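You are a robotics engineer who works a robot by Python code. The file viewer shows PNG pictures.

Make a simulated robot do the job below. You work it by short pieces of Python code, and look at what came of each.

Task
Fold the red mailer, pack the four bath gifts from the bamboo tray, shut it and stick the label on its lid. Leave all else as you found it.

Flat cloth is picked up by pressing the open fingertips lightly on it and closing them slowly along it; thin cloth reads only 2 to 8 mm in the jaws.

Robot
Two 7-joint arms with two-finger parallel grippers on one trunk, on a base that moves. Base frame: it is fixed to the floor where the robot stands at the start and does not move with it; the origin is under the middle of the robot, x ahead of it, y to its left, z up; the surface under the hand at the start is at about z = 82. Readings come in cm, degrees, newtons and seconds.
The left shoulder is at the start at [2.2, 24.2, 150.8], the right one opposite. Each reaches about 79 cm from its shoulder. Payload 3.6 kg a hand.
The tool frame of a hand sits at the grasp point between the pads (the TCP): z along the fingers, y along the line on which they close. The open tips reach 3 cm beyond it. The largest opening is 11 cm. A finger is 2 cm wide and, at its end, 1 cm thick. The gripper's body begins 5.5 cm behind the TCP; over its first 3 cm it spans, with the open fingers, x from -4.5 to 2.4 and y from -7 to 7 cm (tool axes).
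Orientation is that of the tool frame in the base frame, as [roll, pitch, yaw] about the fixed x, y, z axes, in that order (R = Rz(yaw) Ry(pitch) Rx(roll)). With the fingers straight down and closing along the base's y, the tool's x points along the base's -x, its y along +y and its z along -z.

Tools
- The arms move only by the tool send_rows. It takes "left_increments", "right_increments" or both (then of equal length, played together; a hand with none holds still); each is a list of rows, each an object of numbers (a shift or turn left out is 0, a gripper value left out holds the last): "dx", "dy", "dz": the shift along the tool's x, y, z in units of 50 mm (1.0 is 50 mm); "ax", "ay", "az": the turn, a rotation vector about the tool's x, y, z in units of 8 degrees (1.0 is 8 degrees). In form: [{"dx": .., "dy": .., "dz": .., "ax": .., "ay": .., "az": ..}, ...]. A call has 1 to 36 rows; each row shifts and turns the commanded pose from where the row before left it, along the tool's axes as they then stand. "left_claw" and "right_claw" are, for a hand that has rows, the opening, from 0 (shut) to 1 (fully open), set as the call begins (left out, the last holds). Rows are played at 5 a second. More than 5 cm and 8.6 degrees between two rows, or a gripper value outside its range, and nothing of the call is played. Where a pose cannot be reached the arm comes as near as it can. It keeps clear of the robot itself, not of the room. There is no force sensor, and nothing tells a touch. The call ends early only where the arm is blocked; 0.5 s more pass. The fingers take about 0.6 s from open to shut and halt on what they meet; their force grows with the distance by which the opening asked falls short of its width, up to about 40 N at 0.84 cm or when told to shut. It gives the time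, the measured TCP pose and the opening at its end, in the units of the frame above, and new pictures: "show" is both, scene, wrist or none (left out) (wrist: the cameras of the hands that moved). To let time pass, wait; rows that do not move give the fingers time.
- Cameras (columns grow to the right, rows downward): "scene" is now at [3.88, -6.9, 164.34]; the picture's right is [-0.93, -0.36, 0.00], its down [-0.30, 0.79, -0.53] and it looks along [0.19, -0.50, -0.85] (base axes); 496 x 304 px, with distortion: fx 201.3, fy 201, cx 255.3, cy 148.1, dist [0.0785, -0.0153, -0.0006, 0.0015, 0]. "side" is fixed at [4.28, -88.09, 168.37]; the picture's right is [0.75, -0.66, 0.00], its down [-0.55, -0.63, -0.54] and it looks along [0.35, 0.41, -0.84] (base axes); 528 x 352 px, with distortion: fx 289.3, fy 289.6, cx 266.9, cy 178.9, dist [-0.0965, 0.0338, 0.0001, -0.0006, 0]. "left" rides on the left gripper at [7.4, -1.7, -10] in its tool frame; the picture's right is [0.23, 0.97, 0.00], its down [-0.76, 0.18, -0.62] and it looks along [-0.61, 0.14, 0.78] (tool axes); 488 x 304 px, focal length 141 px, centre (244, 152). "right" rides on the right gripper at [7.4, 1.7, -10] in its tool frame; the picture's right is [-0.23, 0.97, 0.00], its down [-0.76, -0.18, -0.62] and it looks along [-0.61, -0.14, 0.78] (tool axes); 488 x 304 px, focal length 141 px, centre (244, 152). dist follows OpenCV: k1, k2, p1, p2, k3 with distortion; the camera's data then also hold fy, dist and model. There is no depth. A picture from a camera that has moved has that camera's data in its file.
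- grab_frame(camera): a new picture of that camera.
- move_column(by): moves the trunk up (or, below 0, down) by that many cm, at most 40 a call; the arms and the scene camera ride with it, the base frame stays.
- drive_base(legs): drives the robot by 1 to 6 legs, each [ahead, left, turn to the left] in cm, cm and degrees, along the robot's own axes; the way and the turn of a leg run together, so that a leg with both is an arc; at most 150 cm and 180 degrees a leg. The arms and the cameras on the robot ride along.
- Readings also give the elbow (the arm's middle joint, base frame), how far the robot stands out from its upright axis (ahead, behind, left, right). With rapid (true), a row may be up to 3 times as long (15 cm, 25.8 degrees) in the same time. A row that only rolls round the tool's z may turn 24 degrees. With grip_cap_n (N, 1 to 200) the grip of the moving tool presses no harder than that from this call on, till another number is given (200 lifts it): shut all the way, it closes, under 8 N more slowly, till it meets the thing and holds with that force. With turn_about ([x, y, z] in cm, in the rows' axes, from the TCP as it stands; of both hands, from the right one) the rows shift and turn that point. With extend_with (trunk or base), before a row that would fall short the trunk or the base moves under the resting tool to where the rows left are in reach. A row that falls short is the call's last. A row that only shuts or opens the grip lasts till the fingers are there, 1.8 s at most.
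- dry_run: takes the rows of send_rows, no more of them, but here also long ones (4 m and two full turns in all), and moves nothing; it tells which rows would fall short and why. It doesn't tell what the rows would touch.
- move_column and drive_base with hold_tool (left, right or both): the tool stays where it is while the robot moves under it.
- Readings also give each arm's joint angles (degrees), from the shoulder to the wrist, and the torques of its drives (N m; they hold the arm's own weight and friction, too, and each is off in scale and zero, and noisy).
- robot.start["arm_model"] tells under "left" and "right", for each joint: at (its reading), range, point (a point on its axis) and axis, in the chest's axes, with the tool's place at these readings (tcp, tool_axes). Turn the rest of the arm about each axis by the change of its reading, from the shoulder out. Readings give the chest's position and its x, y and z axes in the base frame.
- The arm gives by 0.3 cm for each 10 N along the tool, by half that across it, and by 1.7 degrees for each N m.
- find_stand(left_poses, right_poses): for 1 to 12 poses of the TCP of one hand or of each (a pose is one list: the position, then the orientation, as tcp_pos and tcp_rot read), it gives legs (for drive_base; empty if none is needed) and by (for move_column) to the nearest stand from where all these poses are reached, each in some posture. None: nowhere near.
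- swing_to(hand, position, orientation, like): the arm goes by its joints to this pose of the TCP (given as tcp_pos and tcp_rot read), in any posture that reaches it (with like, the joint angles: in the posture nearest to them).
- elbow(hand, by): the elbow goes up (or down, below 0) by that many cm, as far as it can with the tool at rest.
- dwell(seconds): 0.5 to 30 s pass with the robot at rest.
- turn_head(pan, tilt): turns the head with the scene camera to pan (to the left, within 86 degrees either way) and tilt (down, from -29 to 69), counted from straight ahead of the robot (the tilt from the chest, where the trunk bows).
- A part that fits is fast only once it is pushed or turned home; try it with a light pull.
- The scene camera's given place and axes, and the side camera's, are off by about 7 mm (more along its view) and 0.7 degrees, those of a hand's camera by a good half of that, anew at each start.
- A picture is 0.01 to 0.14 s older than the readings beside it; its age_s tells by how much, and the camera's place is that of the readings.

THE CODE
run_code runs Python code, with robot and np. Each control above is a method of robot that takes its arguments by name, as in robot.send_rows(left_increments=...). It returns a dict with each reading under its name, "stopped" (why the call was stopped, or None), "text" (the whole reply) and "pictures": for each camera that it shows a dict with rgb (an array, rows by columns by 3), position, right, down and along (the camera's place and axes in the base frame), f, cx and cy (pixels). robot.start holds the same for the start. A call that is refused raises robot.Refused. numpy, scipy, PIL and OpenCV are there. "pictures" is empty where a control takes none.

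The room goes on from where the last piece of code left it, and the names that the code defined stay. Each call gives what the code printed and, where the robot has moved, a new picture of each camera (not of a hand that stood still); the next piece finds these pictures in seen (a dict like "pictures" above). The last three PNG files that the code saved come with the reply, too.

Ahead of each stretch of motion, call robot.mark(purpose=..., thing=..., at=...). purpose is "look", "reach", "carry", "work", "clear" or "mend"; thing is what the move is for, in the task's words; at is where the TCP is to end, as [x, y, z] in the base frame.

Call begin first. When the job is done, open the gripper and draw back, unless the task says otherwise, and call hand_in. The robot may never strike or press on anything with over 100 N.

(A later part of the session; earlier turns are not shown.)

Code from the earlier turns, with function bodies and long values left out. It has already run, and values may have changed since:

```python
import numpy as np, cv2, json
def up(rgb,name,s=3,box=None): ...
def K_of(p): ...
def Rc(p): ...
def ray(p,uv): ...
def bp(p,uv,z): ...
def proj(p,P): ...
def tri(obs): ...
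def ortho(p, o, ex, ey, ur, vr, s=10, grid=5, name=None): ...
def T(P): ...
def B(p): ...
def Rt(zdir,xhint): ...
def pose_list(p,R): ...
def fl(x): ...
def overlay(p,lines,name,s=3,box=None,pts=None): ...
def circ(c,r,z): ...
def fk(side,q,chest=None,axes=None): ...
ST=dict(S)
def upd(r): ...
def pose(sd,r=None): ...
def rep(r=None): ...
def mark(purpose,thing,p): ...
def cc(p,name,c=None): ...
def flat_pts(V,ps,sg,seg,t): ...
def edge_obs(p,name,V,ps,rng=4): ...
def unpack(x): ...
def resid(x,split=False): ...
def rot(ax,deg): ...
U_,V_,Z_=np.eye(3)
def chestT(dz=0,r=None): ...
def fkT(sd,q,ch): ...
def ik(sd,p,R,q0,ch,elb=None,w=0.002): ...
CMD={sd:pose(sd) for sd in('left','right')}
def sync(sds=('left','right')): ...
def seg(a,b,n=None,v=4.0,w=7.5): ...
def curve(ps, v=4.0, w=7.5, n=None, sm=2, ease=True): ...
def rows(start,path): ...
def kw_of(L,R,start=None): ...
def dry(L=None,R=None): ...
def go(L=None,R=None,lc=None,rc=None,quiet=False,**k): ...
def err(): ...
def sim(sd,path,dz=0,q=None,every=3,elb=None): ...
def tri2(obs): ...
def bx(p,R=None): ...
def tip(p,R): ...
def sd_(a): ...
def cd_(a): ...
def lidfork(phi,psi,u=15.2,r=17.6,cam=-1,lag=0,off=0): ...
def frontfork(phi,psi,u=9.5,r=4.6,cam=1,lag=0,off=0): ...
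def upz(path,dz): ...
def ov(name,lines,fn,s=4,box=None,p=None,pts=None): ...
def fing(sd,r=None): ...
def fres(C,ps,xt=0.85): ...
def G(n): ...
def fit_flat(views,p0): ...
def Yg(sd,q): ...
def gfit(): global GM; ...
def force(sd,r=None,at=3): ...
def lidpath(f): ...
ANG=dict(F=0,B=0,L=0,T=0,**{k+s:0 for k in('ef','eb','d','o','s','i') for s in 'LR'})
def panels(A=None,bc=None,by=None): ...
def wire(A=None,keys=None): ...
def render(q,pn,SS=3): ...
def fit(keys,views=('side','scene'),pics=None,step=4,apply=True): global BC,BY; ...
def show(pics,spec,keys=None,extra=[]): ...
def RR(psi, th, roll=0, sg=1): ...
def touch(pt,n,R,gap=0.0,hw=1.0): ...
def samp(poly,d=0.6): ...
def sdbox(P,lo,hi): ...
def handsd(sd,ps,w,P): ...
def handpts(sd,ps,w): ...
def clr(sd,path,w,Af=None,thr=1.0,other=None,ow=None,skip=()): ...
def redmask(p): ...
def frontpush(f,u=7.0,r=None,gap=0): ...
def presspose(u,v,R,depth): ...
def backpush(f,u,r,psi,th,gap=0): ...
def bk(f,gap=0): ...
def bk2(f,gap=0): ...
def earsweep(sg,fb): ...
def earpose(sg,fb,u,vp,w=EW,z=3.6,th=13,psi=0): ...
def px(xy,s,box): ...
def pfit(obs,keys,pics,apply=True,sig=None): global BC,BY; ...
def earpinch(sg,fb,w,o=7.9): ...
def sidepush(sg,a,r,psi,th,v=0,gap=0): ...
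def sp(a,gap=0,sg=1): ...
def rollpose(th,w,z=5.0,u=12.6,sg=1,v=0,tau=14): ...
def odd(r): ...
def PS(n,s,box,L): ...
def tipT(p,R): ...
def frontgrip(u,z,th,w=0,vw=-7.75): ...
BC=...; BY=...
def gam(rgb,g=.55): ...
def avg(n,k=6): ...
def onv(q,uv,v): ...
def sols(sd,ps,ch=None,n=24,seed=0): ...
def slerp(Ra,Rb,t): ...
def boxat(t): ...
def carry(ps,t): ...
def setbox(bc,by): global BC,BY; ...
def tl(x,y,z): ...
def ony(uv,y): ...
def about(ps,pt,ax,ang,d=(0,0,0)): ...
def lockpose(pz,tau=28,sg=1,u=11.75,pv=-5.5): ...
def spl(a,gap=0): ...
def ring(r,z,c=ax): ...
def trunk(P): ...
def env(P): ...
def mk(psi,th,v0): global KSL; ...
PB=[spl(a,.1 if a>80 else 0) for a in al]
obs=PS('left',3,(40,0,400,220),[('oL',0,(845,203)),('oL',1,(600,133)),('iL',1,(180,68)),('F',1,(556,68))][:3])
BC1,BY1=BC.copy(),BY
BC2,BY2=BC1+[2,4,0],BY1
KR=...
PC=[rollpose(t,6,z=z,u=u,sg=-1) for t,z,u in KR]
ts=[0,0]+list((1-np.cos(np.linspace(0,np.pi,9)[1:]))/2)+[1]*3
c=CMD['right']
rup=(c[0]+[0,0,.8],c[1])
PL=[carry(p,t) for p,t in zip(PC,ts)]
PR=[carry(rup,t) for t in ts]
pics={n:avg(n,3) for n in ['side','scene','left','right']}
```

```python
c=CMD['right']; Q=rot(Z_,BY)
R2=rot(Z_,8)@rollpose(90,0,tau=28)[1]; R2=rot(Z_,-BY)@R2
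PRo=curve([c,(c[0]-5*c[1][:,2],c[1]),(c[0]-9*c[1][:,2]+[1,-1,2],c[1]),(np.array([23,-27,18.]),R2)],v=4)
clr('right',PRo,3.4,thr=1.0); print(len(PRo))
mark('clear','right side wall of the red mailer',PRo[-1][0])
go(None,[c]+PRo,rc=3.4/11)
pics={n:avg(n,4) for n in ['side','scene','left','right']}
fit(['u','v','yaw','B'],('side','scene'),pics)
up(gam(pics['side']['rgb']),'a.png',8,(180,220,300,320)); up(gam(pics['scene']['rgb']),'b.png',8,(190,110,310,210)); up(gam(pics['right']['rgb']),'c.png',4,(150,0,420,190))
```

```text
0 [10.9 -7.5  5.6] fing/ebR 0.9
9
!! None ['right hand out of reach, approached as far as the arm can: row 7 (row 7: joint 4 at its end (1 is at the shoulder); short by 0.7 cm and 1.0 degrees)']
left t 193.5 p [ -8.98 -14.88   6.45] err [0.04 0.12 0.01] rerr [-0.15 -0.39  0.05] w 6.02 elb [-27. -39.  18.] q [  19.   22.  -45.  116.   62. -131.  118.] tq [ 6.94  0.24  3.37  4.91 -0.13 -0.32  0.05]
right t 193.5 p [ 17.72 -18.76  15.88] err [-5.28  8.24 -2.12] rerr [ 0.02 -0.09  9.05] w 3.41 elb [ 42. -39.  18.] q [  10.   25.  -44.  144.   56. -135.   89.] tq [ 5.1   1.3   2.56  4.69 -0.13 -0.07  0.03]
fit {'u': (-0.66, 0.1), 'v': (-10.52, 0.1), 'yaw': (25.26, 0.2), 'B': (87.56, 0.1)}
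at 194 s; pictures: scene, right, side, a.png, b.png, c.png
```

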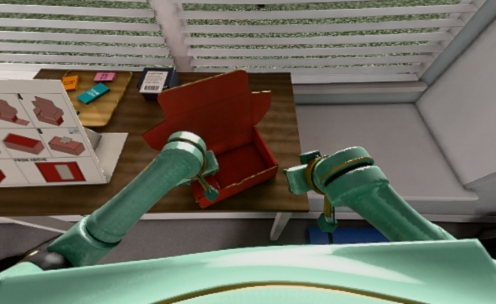

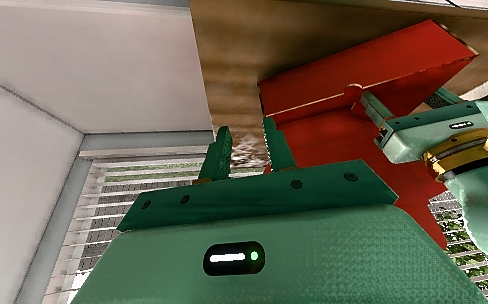

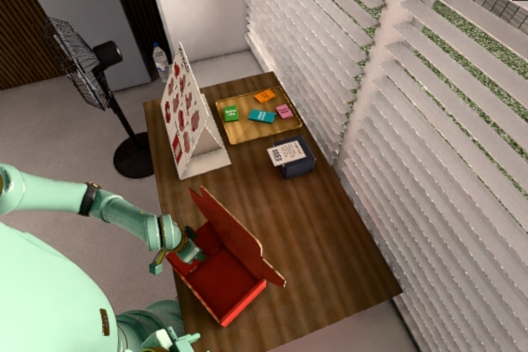

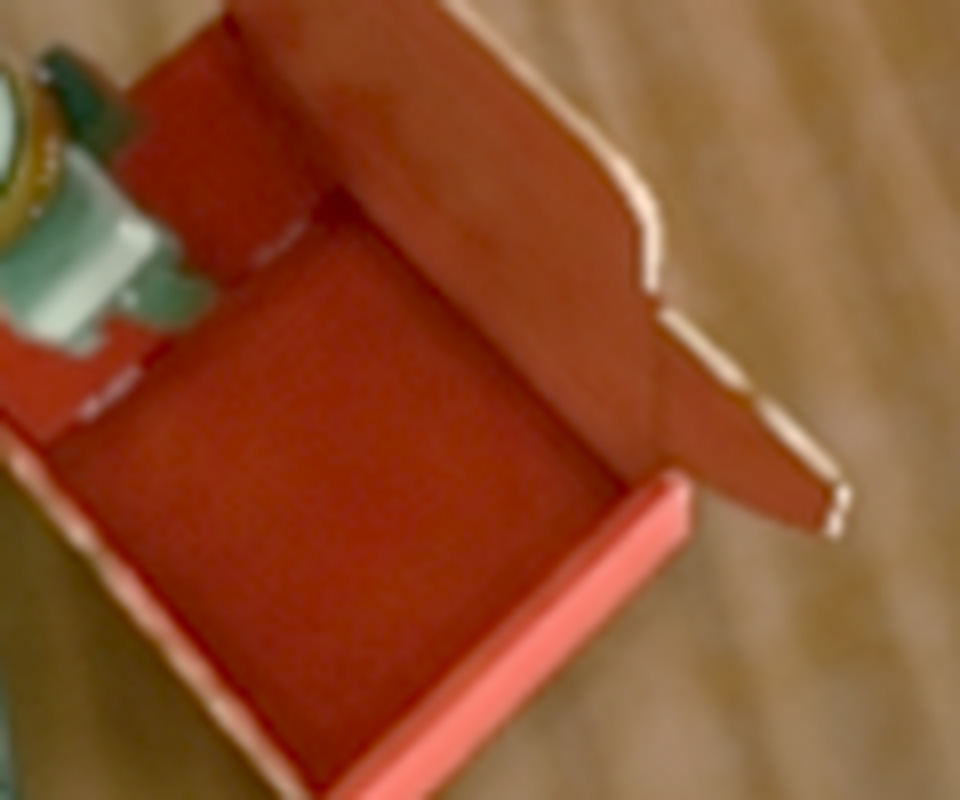

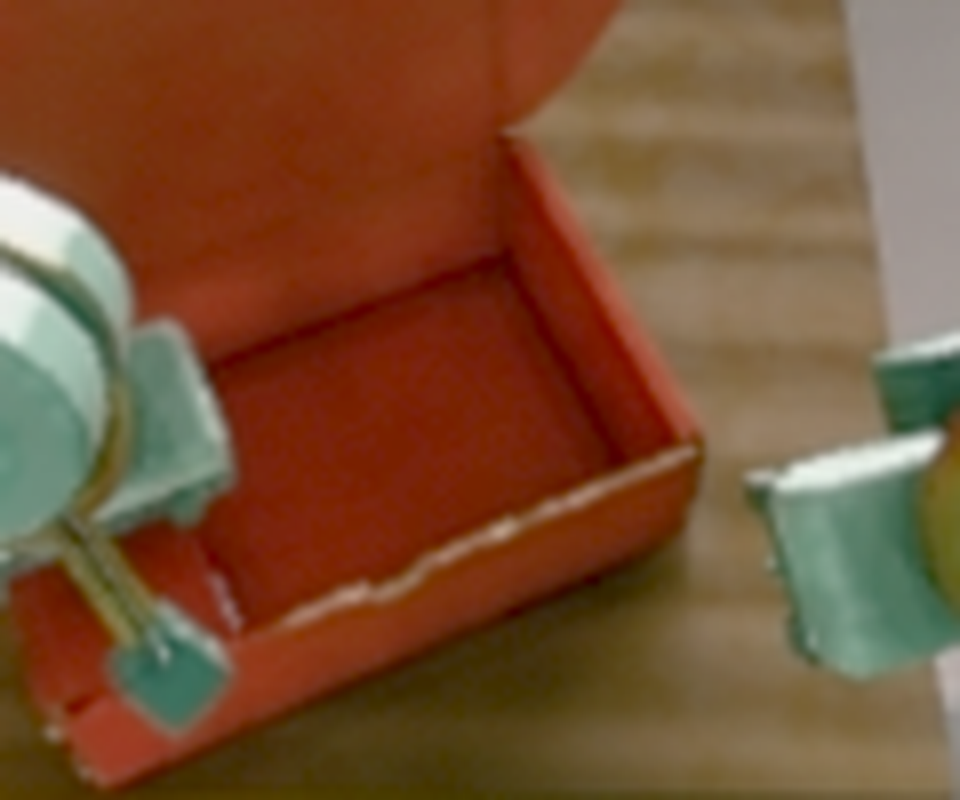

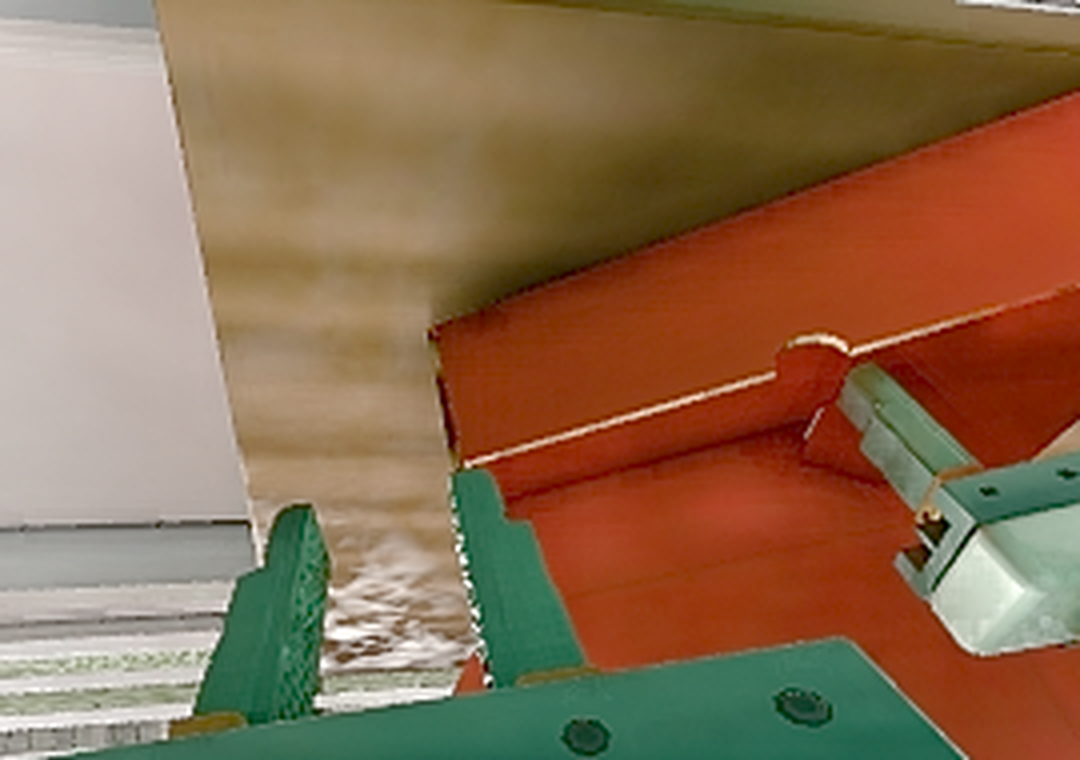

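```python
sync(['right'])
P1=[rollpose(90,3.3,z=2.5,u=12.5,v=.2,tau=21,sg=-1),rollpose(90,3.3,z=1.9,u=12.5,v=.6,tau=28,sg=-1)]
P2=[lockpose(8.25,sg=-1,u=11.85)]*3
mark('work','inner wall of the left side of the red mailer',P2[-1][0])
if dry(P1+P2+[lockpose(6.3,sg=-1)]):
    go(P1,None,lc=3.3/11,quiet=True); print(ST['left_gripper_width'],force('left'))
    go(P2,None,lc=.88/11); print(force('left'))
pics={n:avg(n,4) for n in ['side','scene','left','right']}
fit(['u','v','yaw','B'],('side','scene'),pics)
up(gam(pics['left']['rgb']),'a.png',12,(210,115,300,190)); up(gam(pics['side']['rgb']),'b.png',8,(160,210,290,320))
```

```text
dry: every row is in reach
3.33 [ 0.94  2.1  -0.51]
left t 195.4 p [-11.18 -16.34   4.93] err [-0.14 -0.04  0.18] rerr [ 0.1  -0.44  0.  ] w 1.03 elb [-31. -41.  19.] q [  15.   29.  -53.  120.   38. -118.  118.] tq [ 5.59  0.28  2.66  4.06  0.42  0.31 -0.04]
right t 195.4 p [ 17.74 -18.78  15.85] err [ 0.02 -0.02 -0.03] rerr [-0.07 -0.11  0.05] w 3.41 elb [ 42. -39.  17.] q [  10.   25.  -43.  144.   57. -135.   90.] tq [ 5.6   1.02  2.25  4.7  -0.18  0.02 -0.01]
[-1.22 -0.44  4.57]
fit {'u': (-0.88, 0.1), 'v': (-10.2, 0.1), 'yaw': (26.02, 0.2), 'B': (87.89, 0.1)}
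at 195 s; pictures: scene, left, side, a.png, b.png
```

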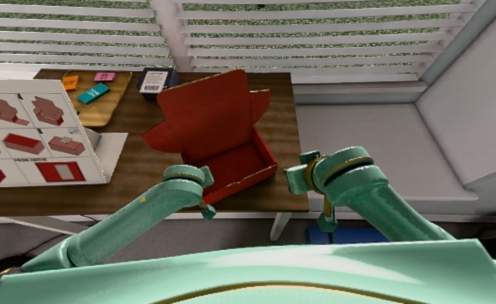

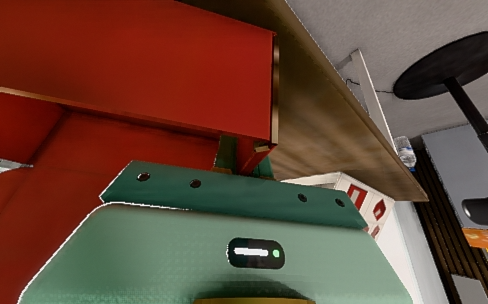

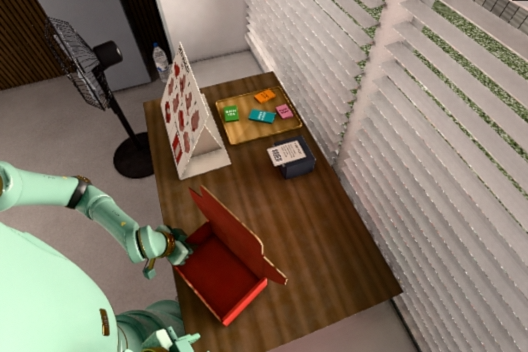

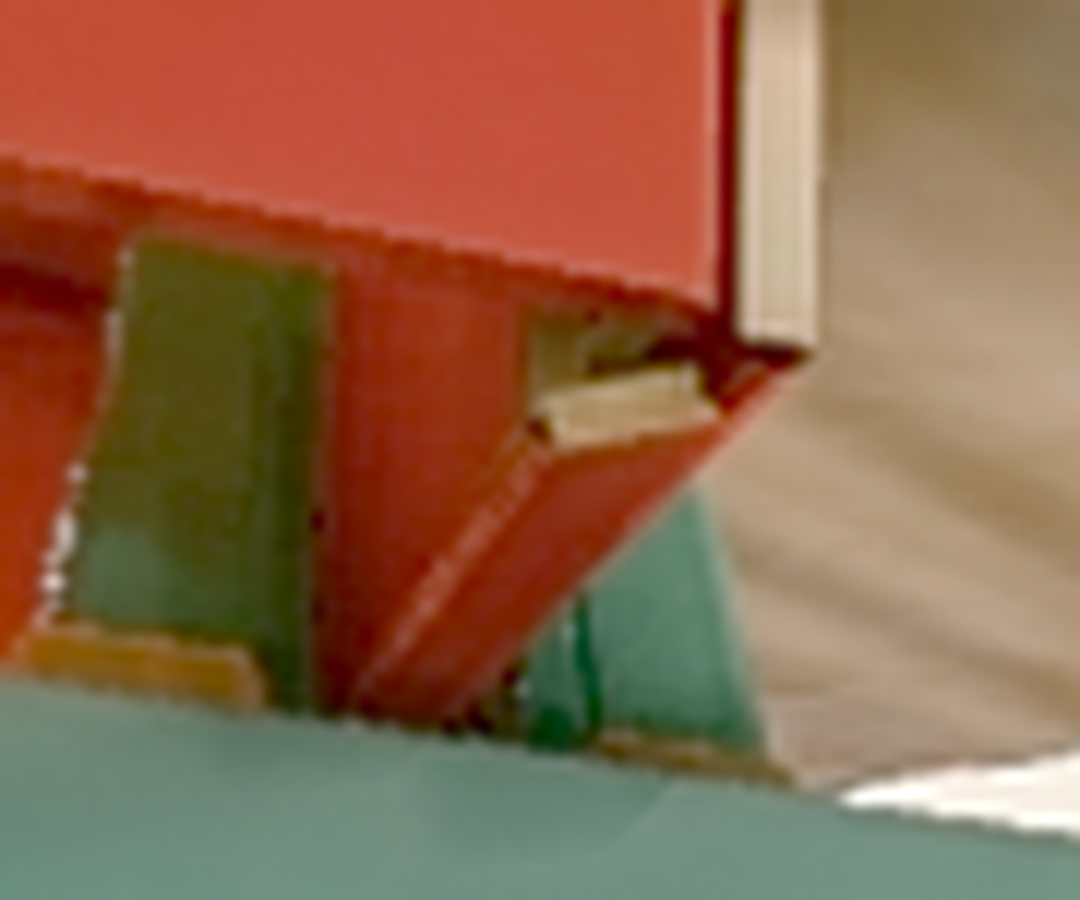

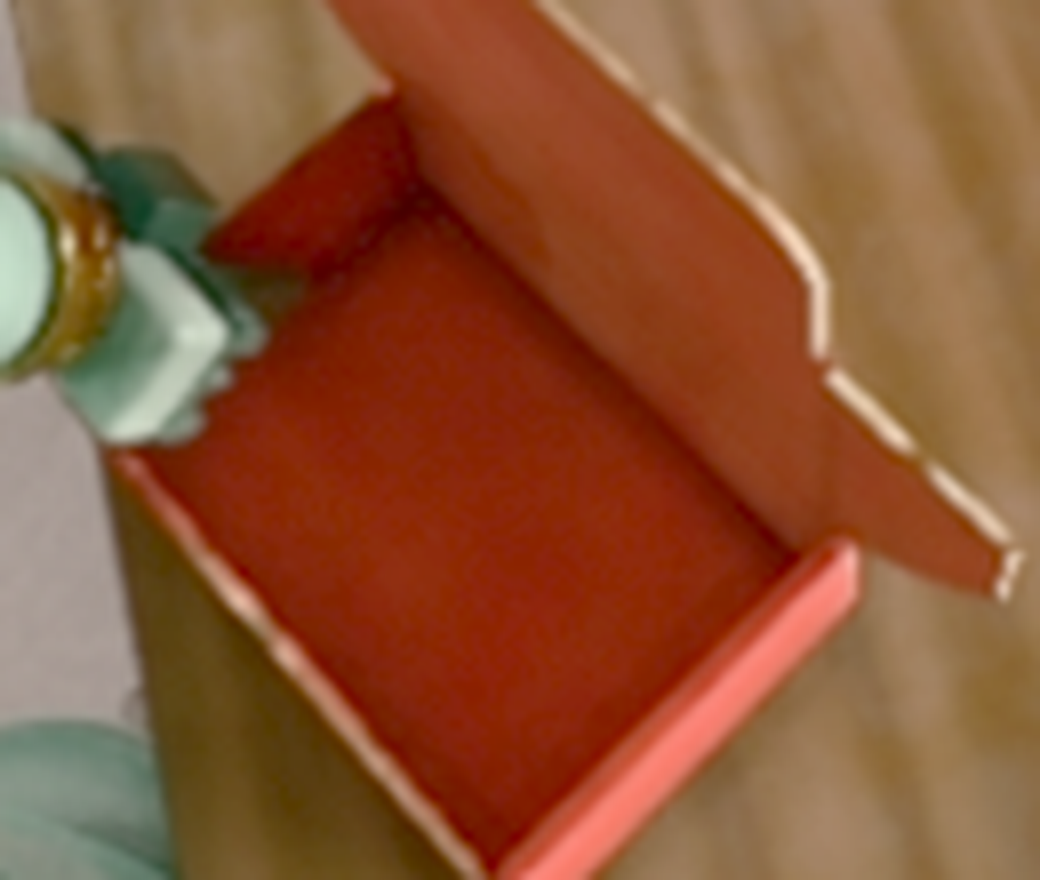

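```python
c=CMD['left']
P3=[(c[0]-[0,0,d],c[1]) for d in(.6,1.15,1.6,1.95,1.95)]
mark('work','top of the left side wall of the red mailer (tabs into slots)',P3[-1][0])
go(P3,None); print(force('left'))
pics={n:avg(n,4) for n in ['side','scene','left','right']}
p,R=pose('left'); Q=rot(Z_,-BY); print('tip',Q@(p+3*R[:,2]-BC),'palm edge',Q@(p-5.5*R[:,2]+2.4*R[:,0]-BC))
up(gam(pics['left']['rgb']),'a.png',12,(210,125,300,200)); up(gam(pics['side']['rgb']),'b.png',8,(160,210,290,320))
```

```text
left t 196.5 p [-11.02 -16.35   4.  ] err [ 0.01 -0.04  1.2 ] rerr [-0.41 -0.29  0.39] w 1.03 elb [-31. -41.  18.] q [  15.   29.  -54.  119.   37. -116.  117.] tq [-2.77  1.82 -2.11 -3.3   2.3   1.43 -0.09]
right t 196.5 p [ 17.83 -19.02  15.81] err [ 0.11 -0.27 -0.07] rerr [-0.07 -0.11 -0.15] w 3.41 elb [ 42. -39.  17.] q [  10.   25.  -44.  144.   56. -135.   89.] tq [ 5.29  0.78  2.42  4.79 -0.17  0.04 -0.04]
[-1.41 -2.21 31.18]
tip [-11.8    0.31   1.11] palm edge [-11.85  -5.74   7.54]
at 197 s; pictures: scene, left, side, a.png, b.png
```

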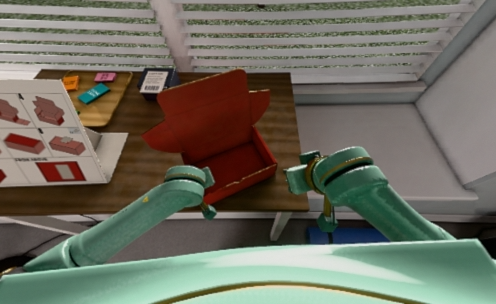

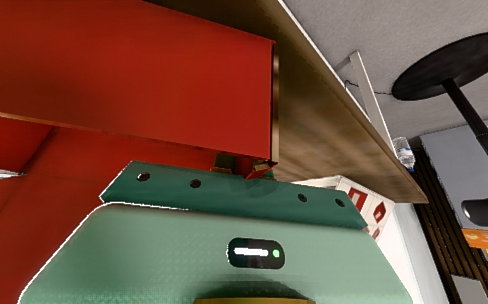

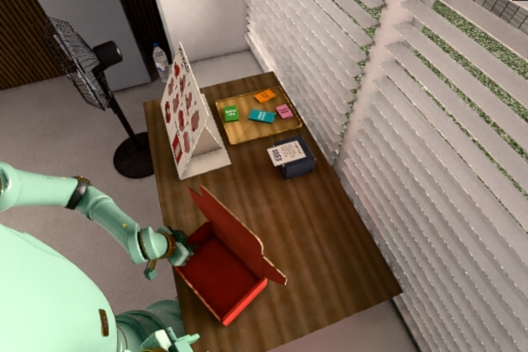

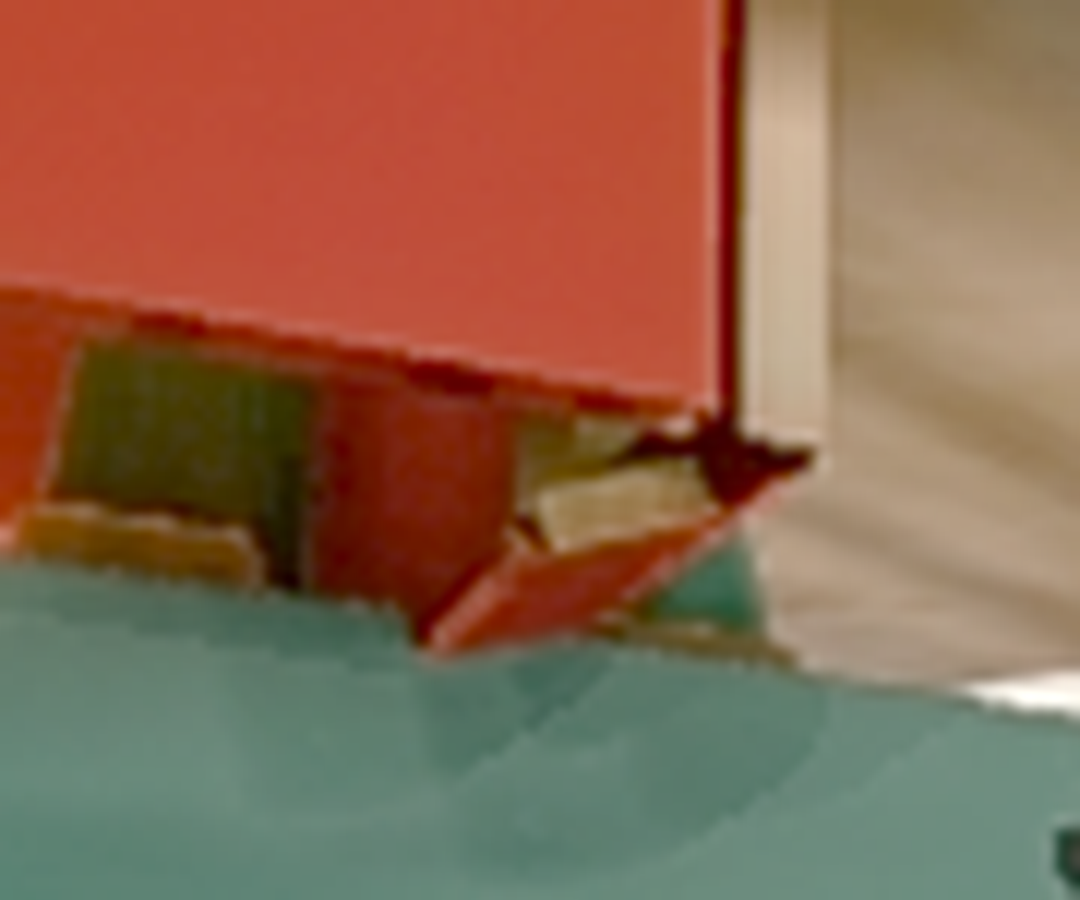

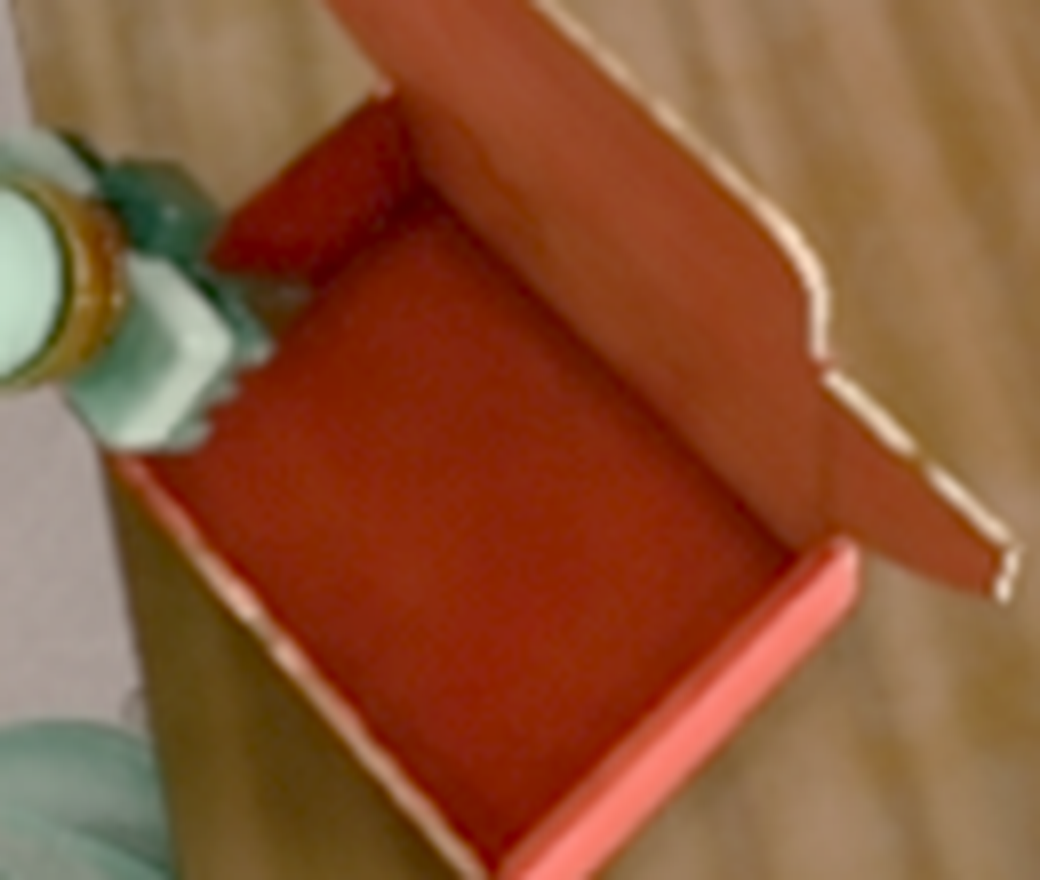

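```python
go([CMD['left']]*3,None,lc=.4/11); print(force('left'))
pics={n:avg(n,4) for n in ['left']}
up(gam(pics['left']['rgb']),'a.png',12,(210,125,300,200))
```

```text
left t 197.5 p [-11.01 -16.36   3.96] err [ 0.03 -0.06  1.16] rerr [-0.57 -0.66  0.05] w 0.99 elb [-31. -41.  18.] q [  15.   29.  -53.  119.   38. -116.  116.] tq [-1.34  2.07 -2.11 -2.39  1.93  1.38 -0.29]
right t 197.5 p [ 17.86 -19.03  15.83] err [ 0.14 -0.28 -0.05] rerr [-0.07 -0.11 -0.15] w 3.41 elb [ 42. -39.  17.] q [  10.   25.  -43.  144.   56. -135.   90.] tq [ 4.96  0.94  2.79  5.02 -0.24  0.11 -0.02]
[-1.65 -2.23 28.3 ]
at 198 s; pictures: scene, side, a.png
```

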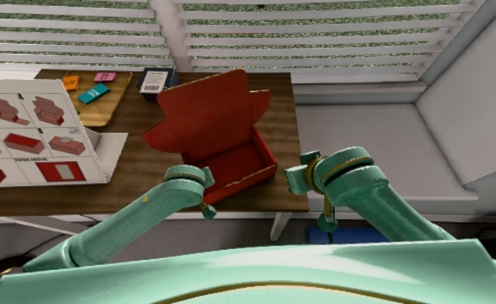

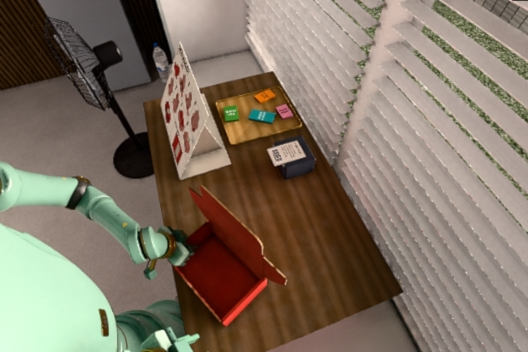

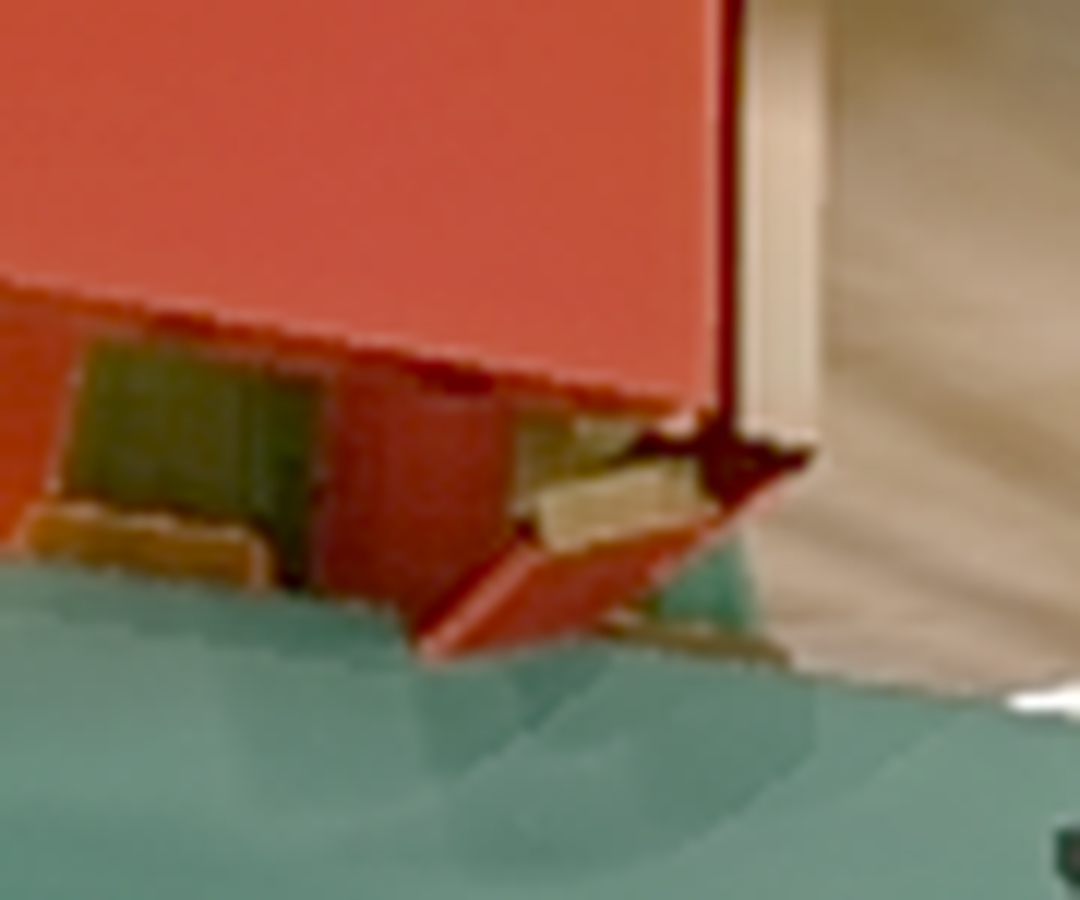

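```python
c=CMD['left']
go([(c[0]+[0,0,d],c[1]) for d in(.7,1.2,1.2)],None,lc=0,quiet=True); print(ST['left_gripper_width'],force('left'),pose('left')[0])
a0=avg('left',3)
go([(c[0]+[0,0,d],c[1]) for d in(1.2,.8,.3,0,0)],None,lc=.85/11); print(force('left'))
pics={n:avg(n,4) for n in ['left','side']}
up(gam(a0['rgb']),'a.png',12,(210,125,300,200)); up(gam(pics['left']['rgb']),'b.png',12,(210,125,300,200)); up(gam(pics['side']['rgb']),'c.png',12,(180,215,250,275))
```

```text
0.89 [ 0.54 -0.62  3.26] [-11.03 -16.37   3.96]
left t 199.4 p [-11.03 -16.36   3.95] err [ 0.01 -0.06  1.15] rerr [-0.87 -0.51  0.09] w 0.9 elb [-31. -41.  19.] q [  15.   30.  -54.  118.   38. -116.  117.] tq [-1.69  2.32 -1.2  -2.43  2.18  1.1   0.05]
right t 199.4 p [ 17.73 -19.    15.86] err [ 0.01 -0.24 -0.02] rerr [ 0.03 -0.08  0.05] w 3.41 elb [ 42. -39.  18.] q [  10.   25.  -43.  144.   56. -135.   90.] tq [ 5.6   0.65  2.67  4.89 -0.21  0.01 -0.03]
[-0.45 -1.06 27.4 ]
at 199 s; pictures: scene, side, a.png, b.png, c.png
```

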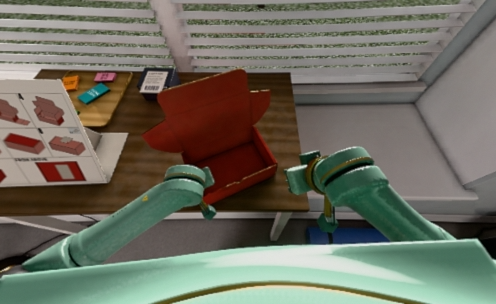

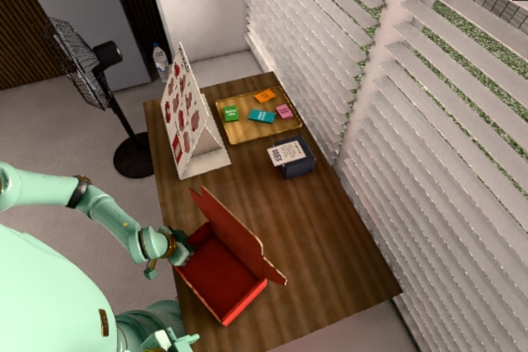

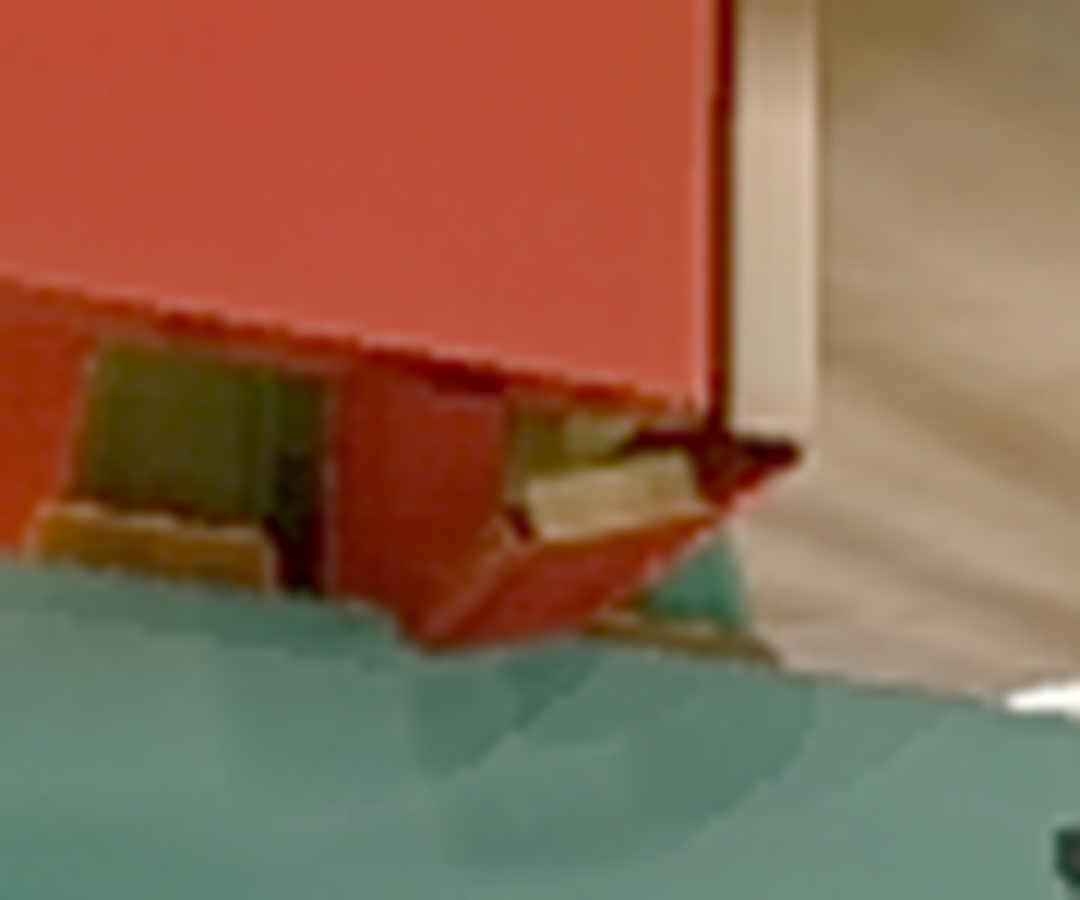

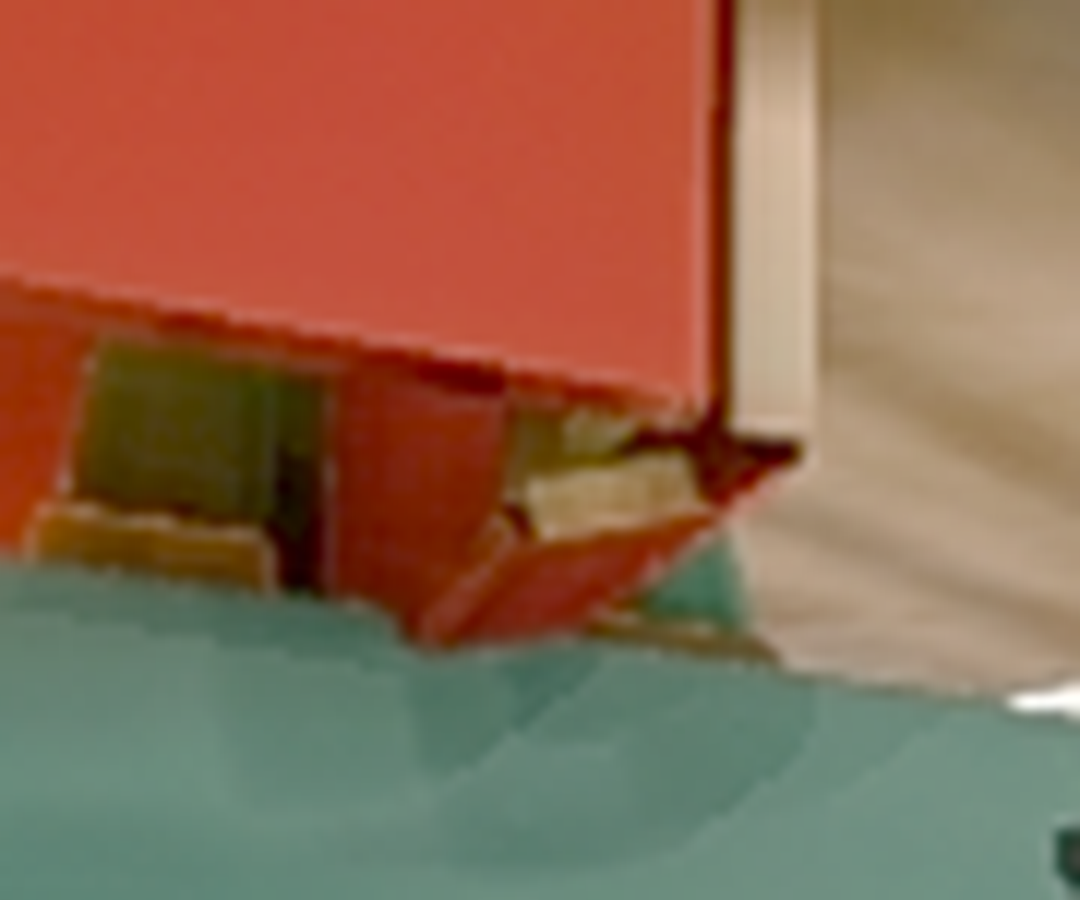

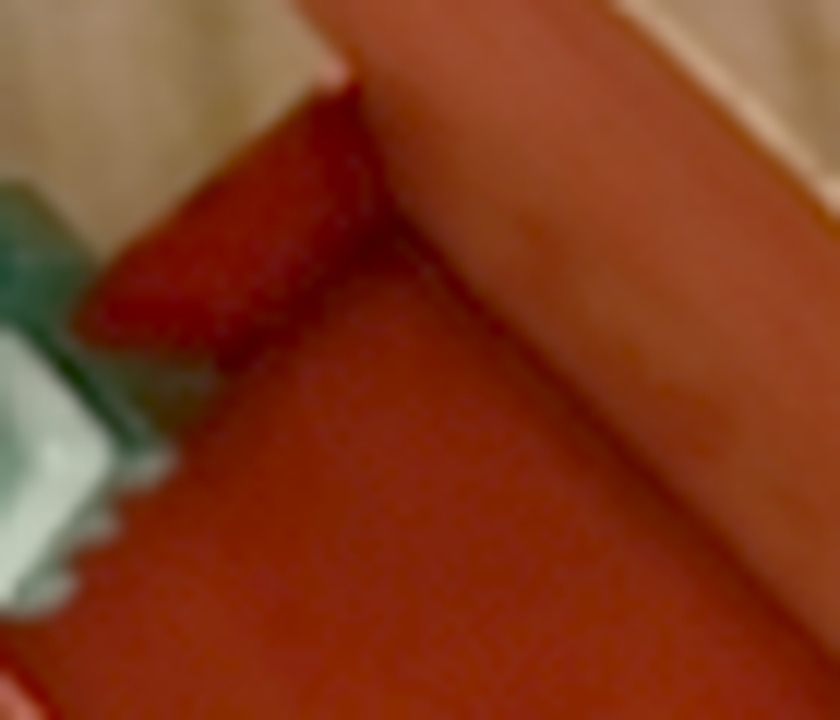

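```python
pr=avg('right',12); ps=avg('side',12); pl=avg('left',12)
ANG.update(oL=90,sL=68,iL=112,ebL=90,efL=90)
up(gam(pr['rgb'],.6),'a.png',9,(330,40,440,140))
up(gam(ps['rgb'],.5),'b.png',14,(185,215,240,265))
up(gam(pl['rgb'],.6),'c.png',3,(0,0,340,200))
```

```text
at 199 s; pictures: a.png, b.png, c.png
```

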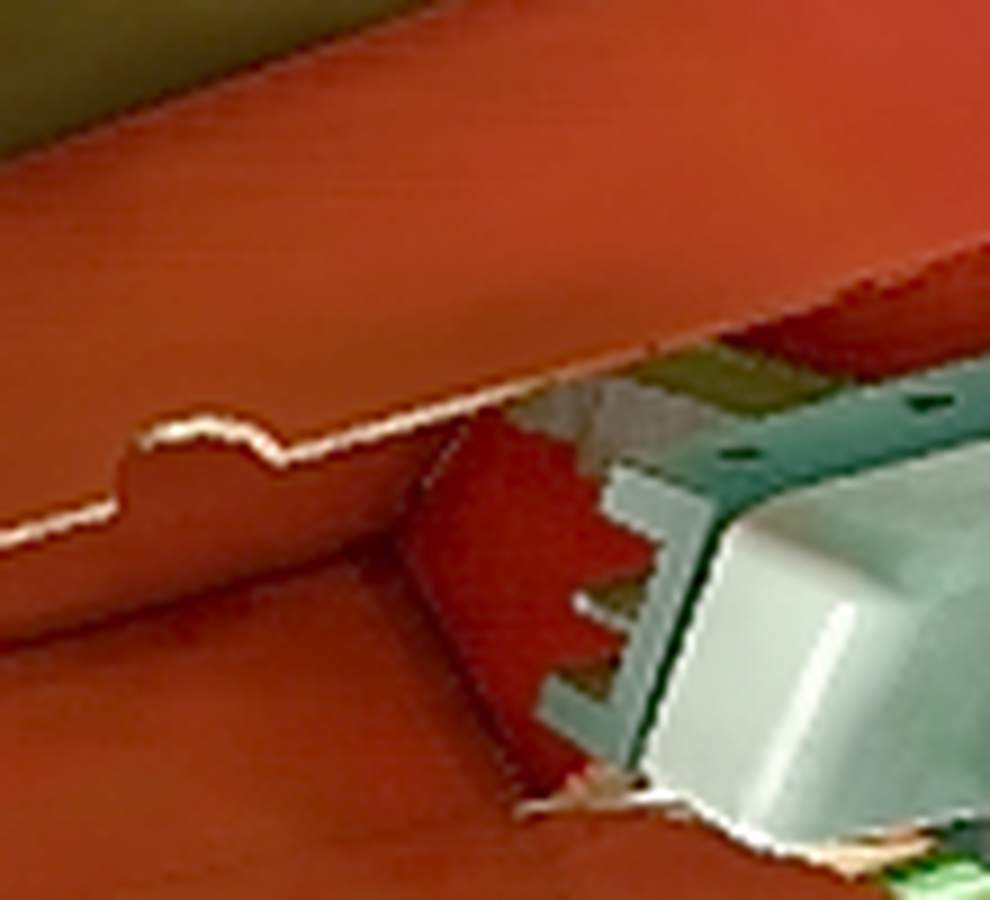

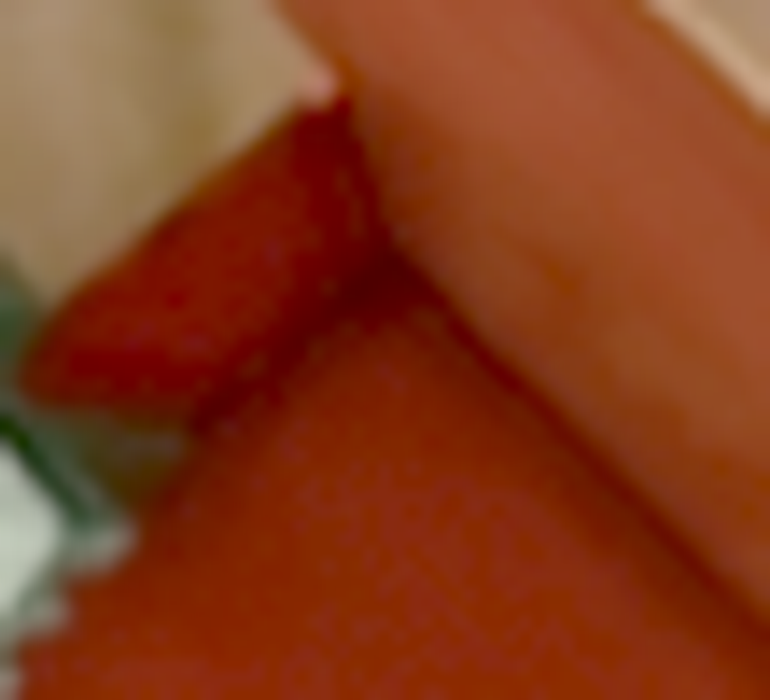

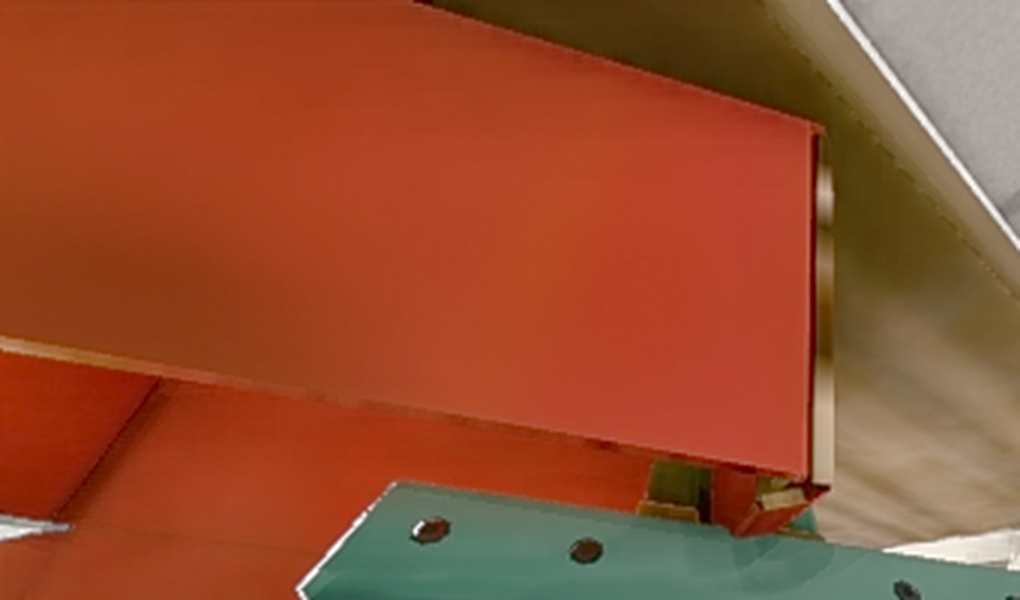

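```python
c=CMD['left']; Q=rot(Z_,BY); pe=c[0]-5.5*c[1][:,2]+2.4*c[1][:,0]
P4=[about(c,pe,Q[:,0],-a,(0,0,-d)) for a,d in((2.2,.05),(4.4,.1),(6.5,.15),(6.5,.15))]
go(P4,None); print(force('left'))
pl=avg('left',6); pr=avg('right',8)
p,R=pose('left'); Q=rot(Z_,-BY); print('tip',Q@(p+3*R[:,2]-BC),'palm edge',Q@(p-5.5*R[:,2]+2.4*R[:,0]-BC))
up(gam(pl['rgb']),'a.png',12,(210,120,300,195)); up(gam(pr['rgb'],.6),'b.png',9,(330,40,440,140))
```

```text
left t 200.4 p [-10.86 -16.65   3.38] err [-0.03  0.06  1.24] rerr [-0.98 -0.26 -0.03] w 0.99 elb [-31. -41.  19.] q [  16.   29.  -51.  117.   47. -118.  116.] tq [-1.91  2.35 -2.49 -3.01  1.65  1.43  0.  ]
right t 200.4 p [ 17.73 -18.99  15.86] err [ 0.01 -0.23 -0.02] rerr [ 0.03 -0.08  0.05] w 3.41 elb [ 42. -39.  18.] q [  10.   25.  -43.  144.   57. -135.   90.] tq [ 5.46  0.27  2.18  4.74 -0.17 -0.03  0.03]
[-2.35 -2.69 32.23]
tip [-11.8   -0.37   0.34] palm edge [-11.85  -5.59   7.46]
at 200 s; pictures: scene, left, side, a.png, b.png
```

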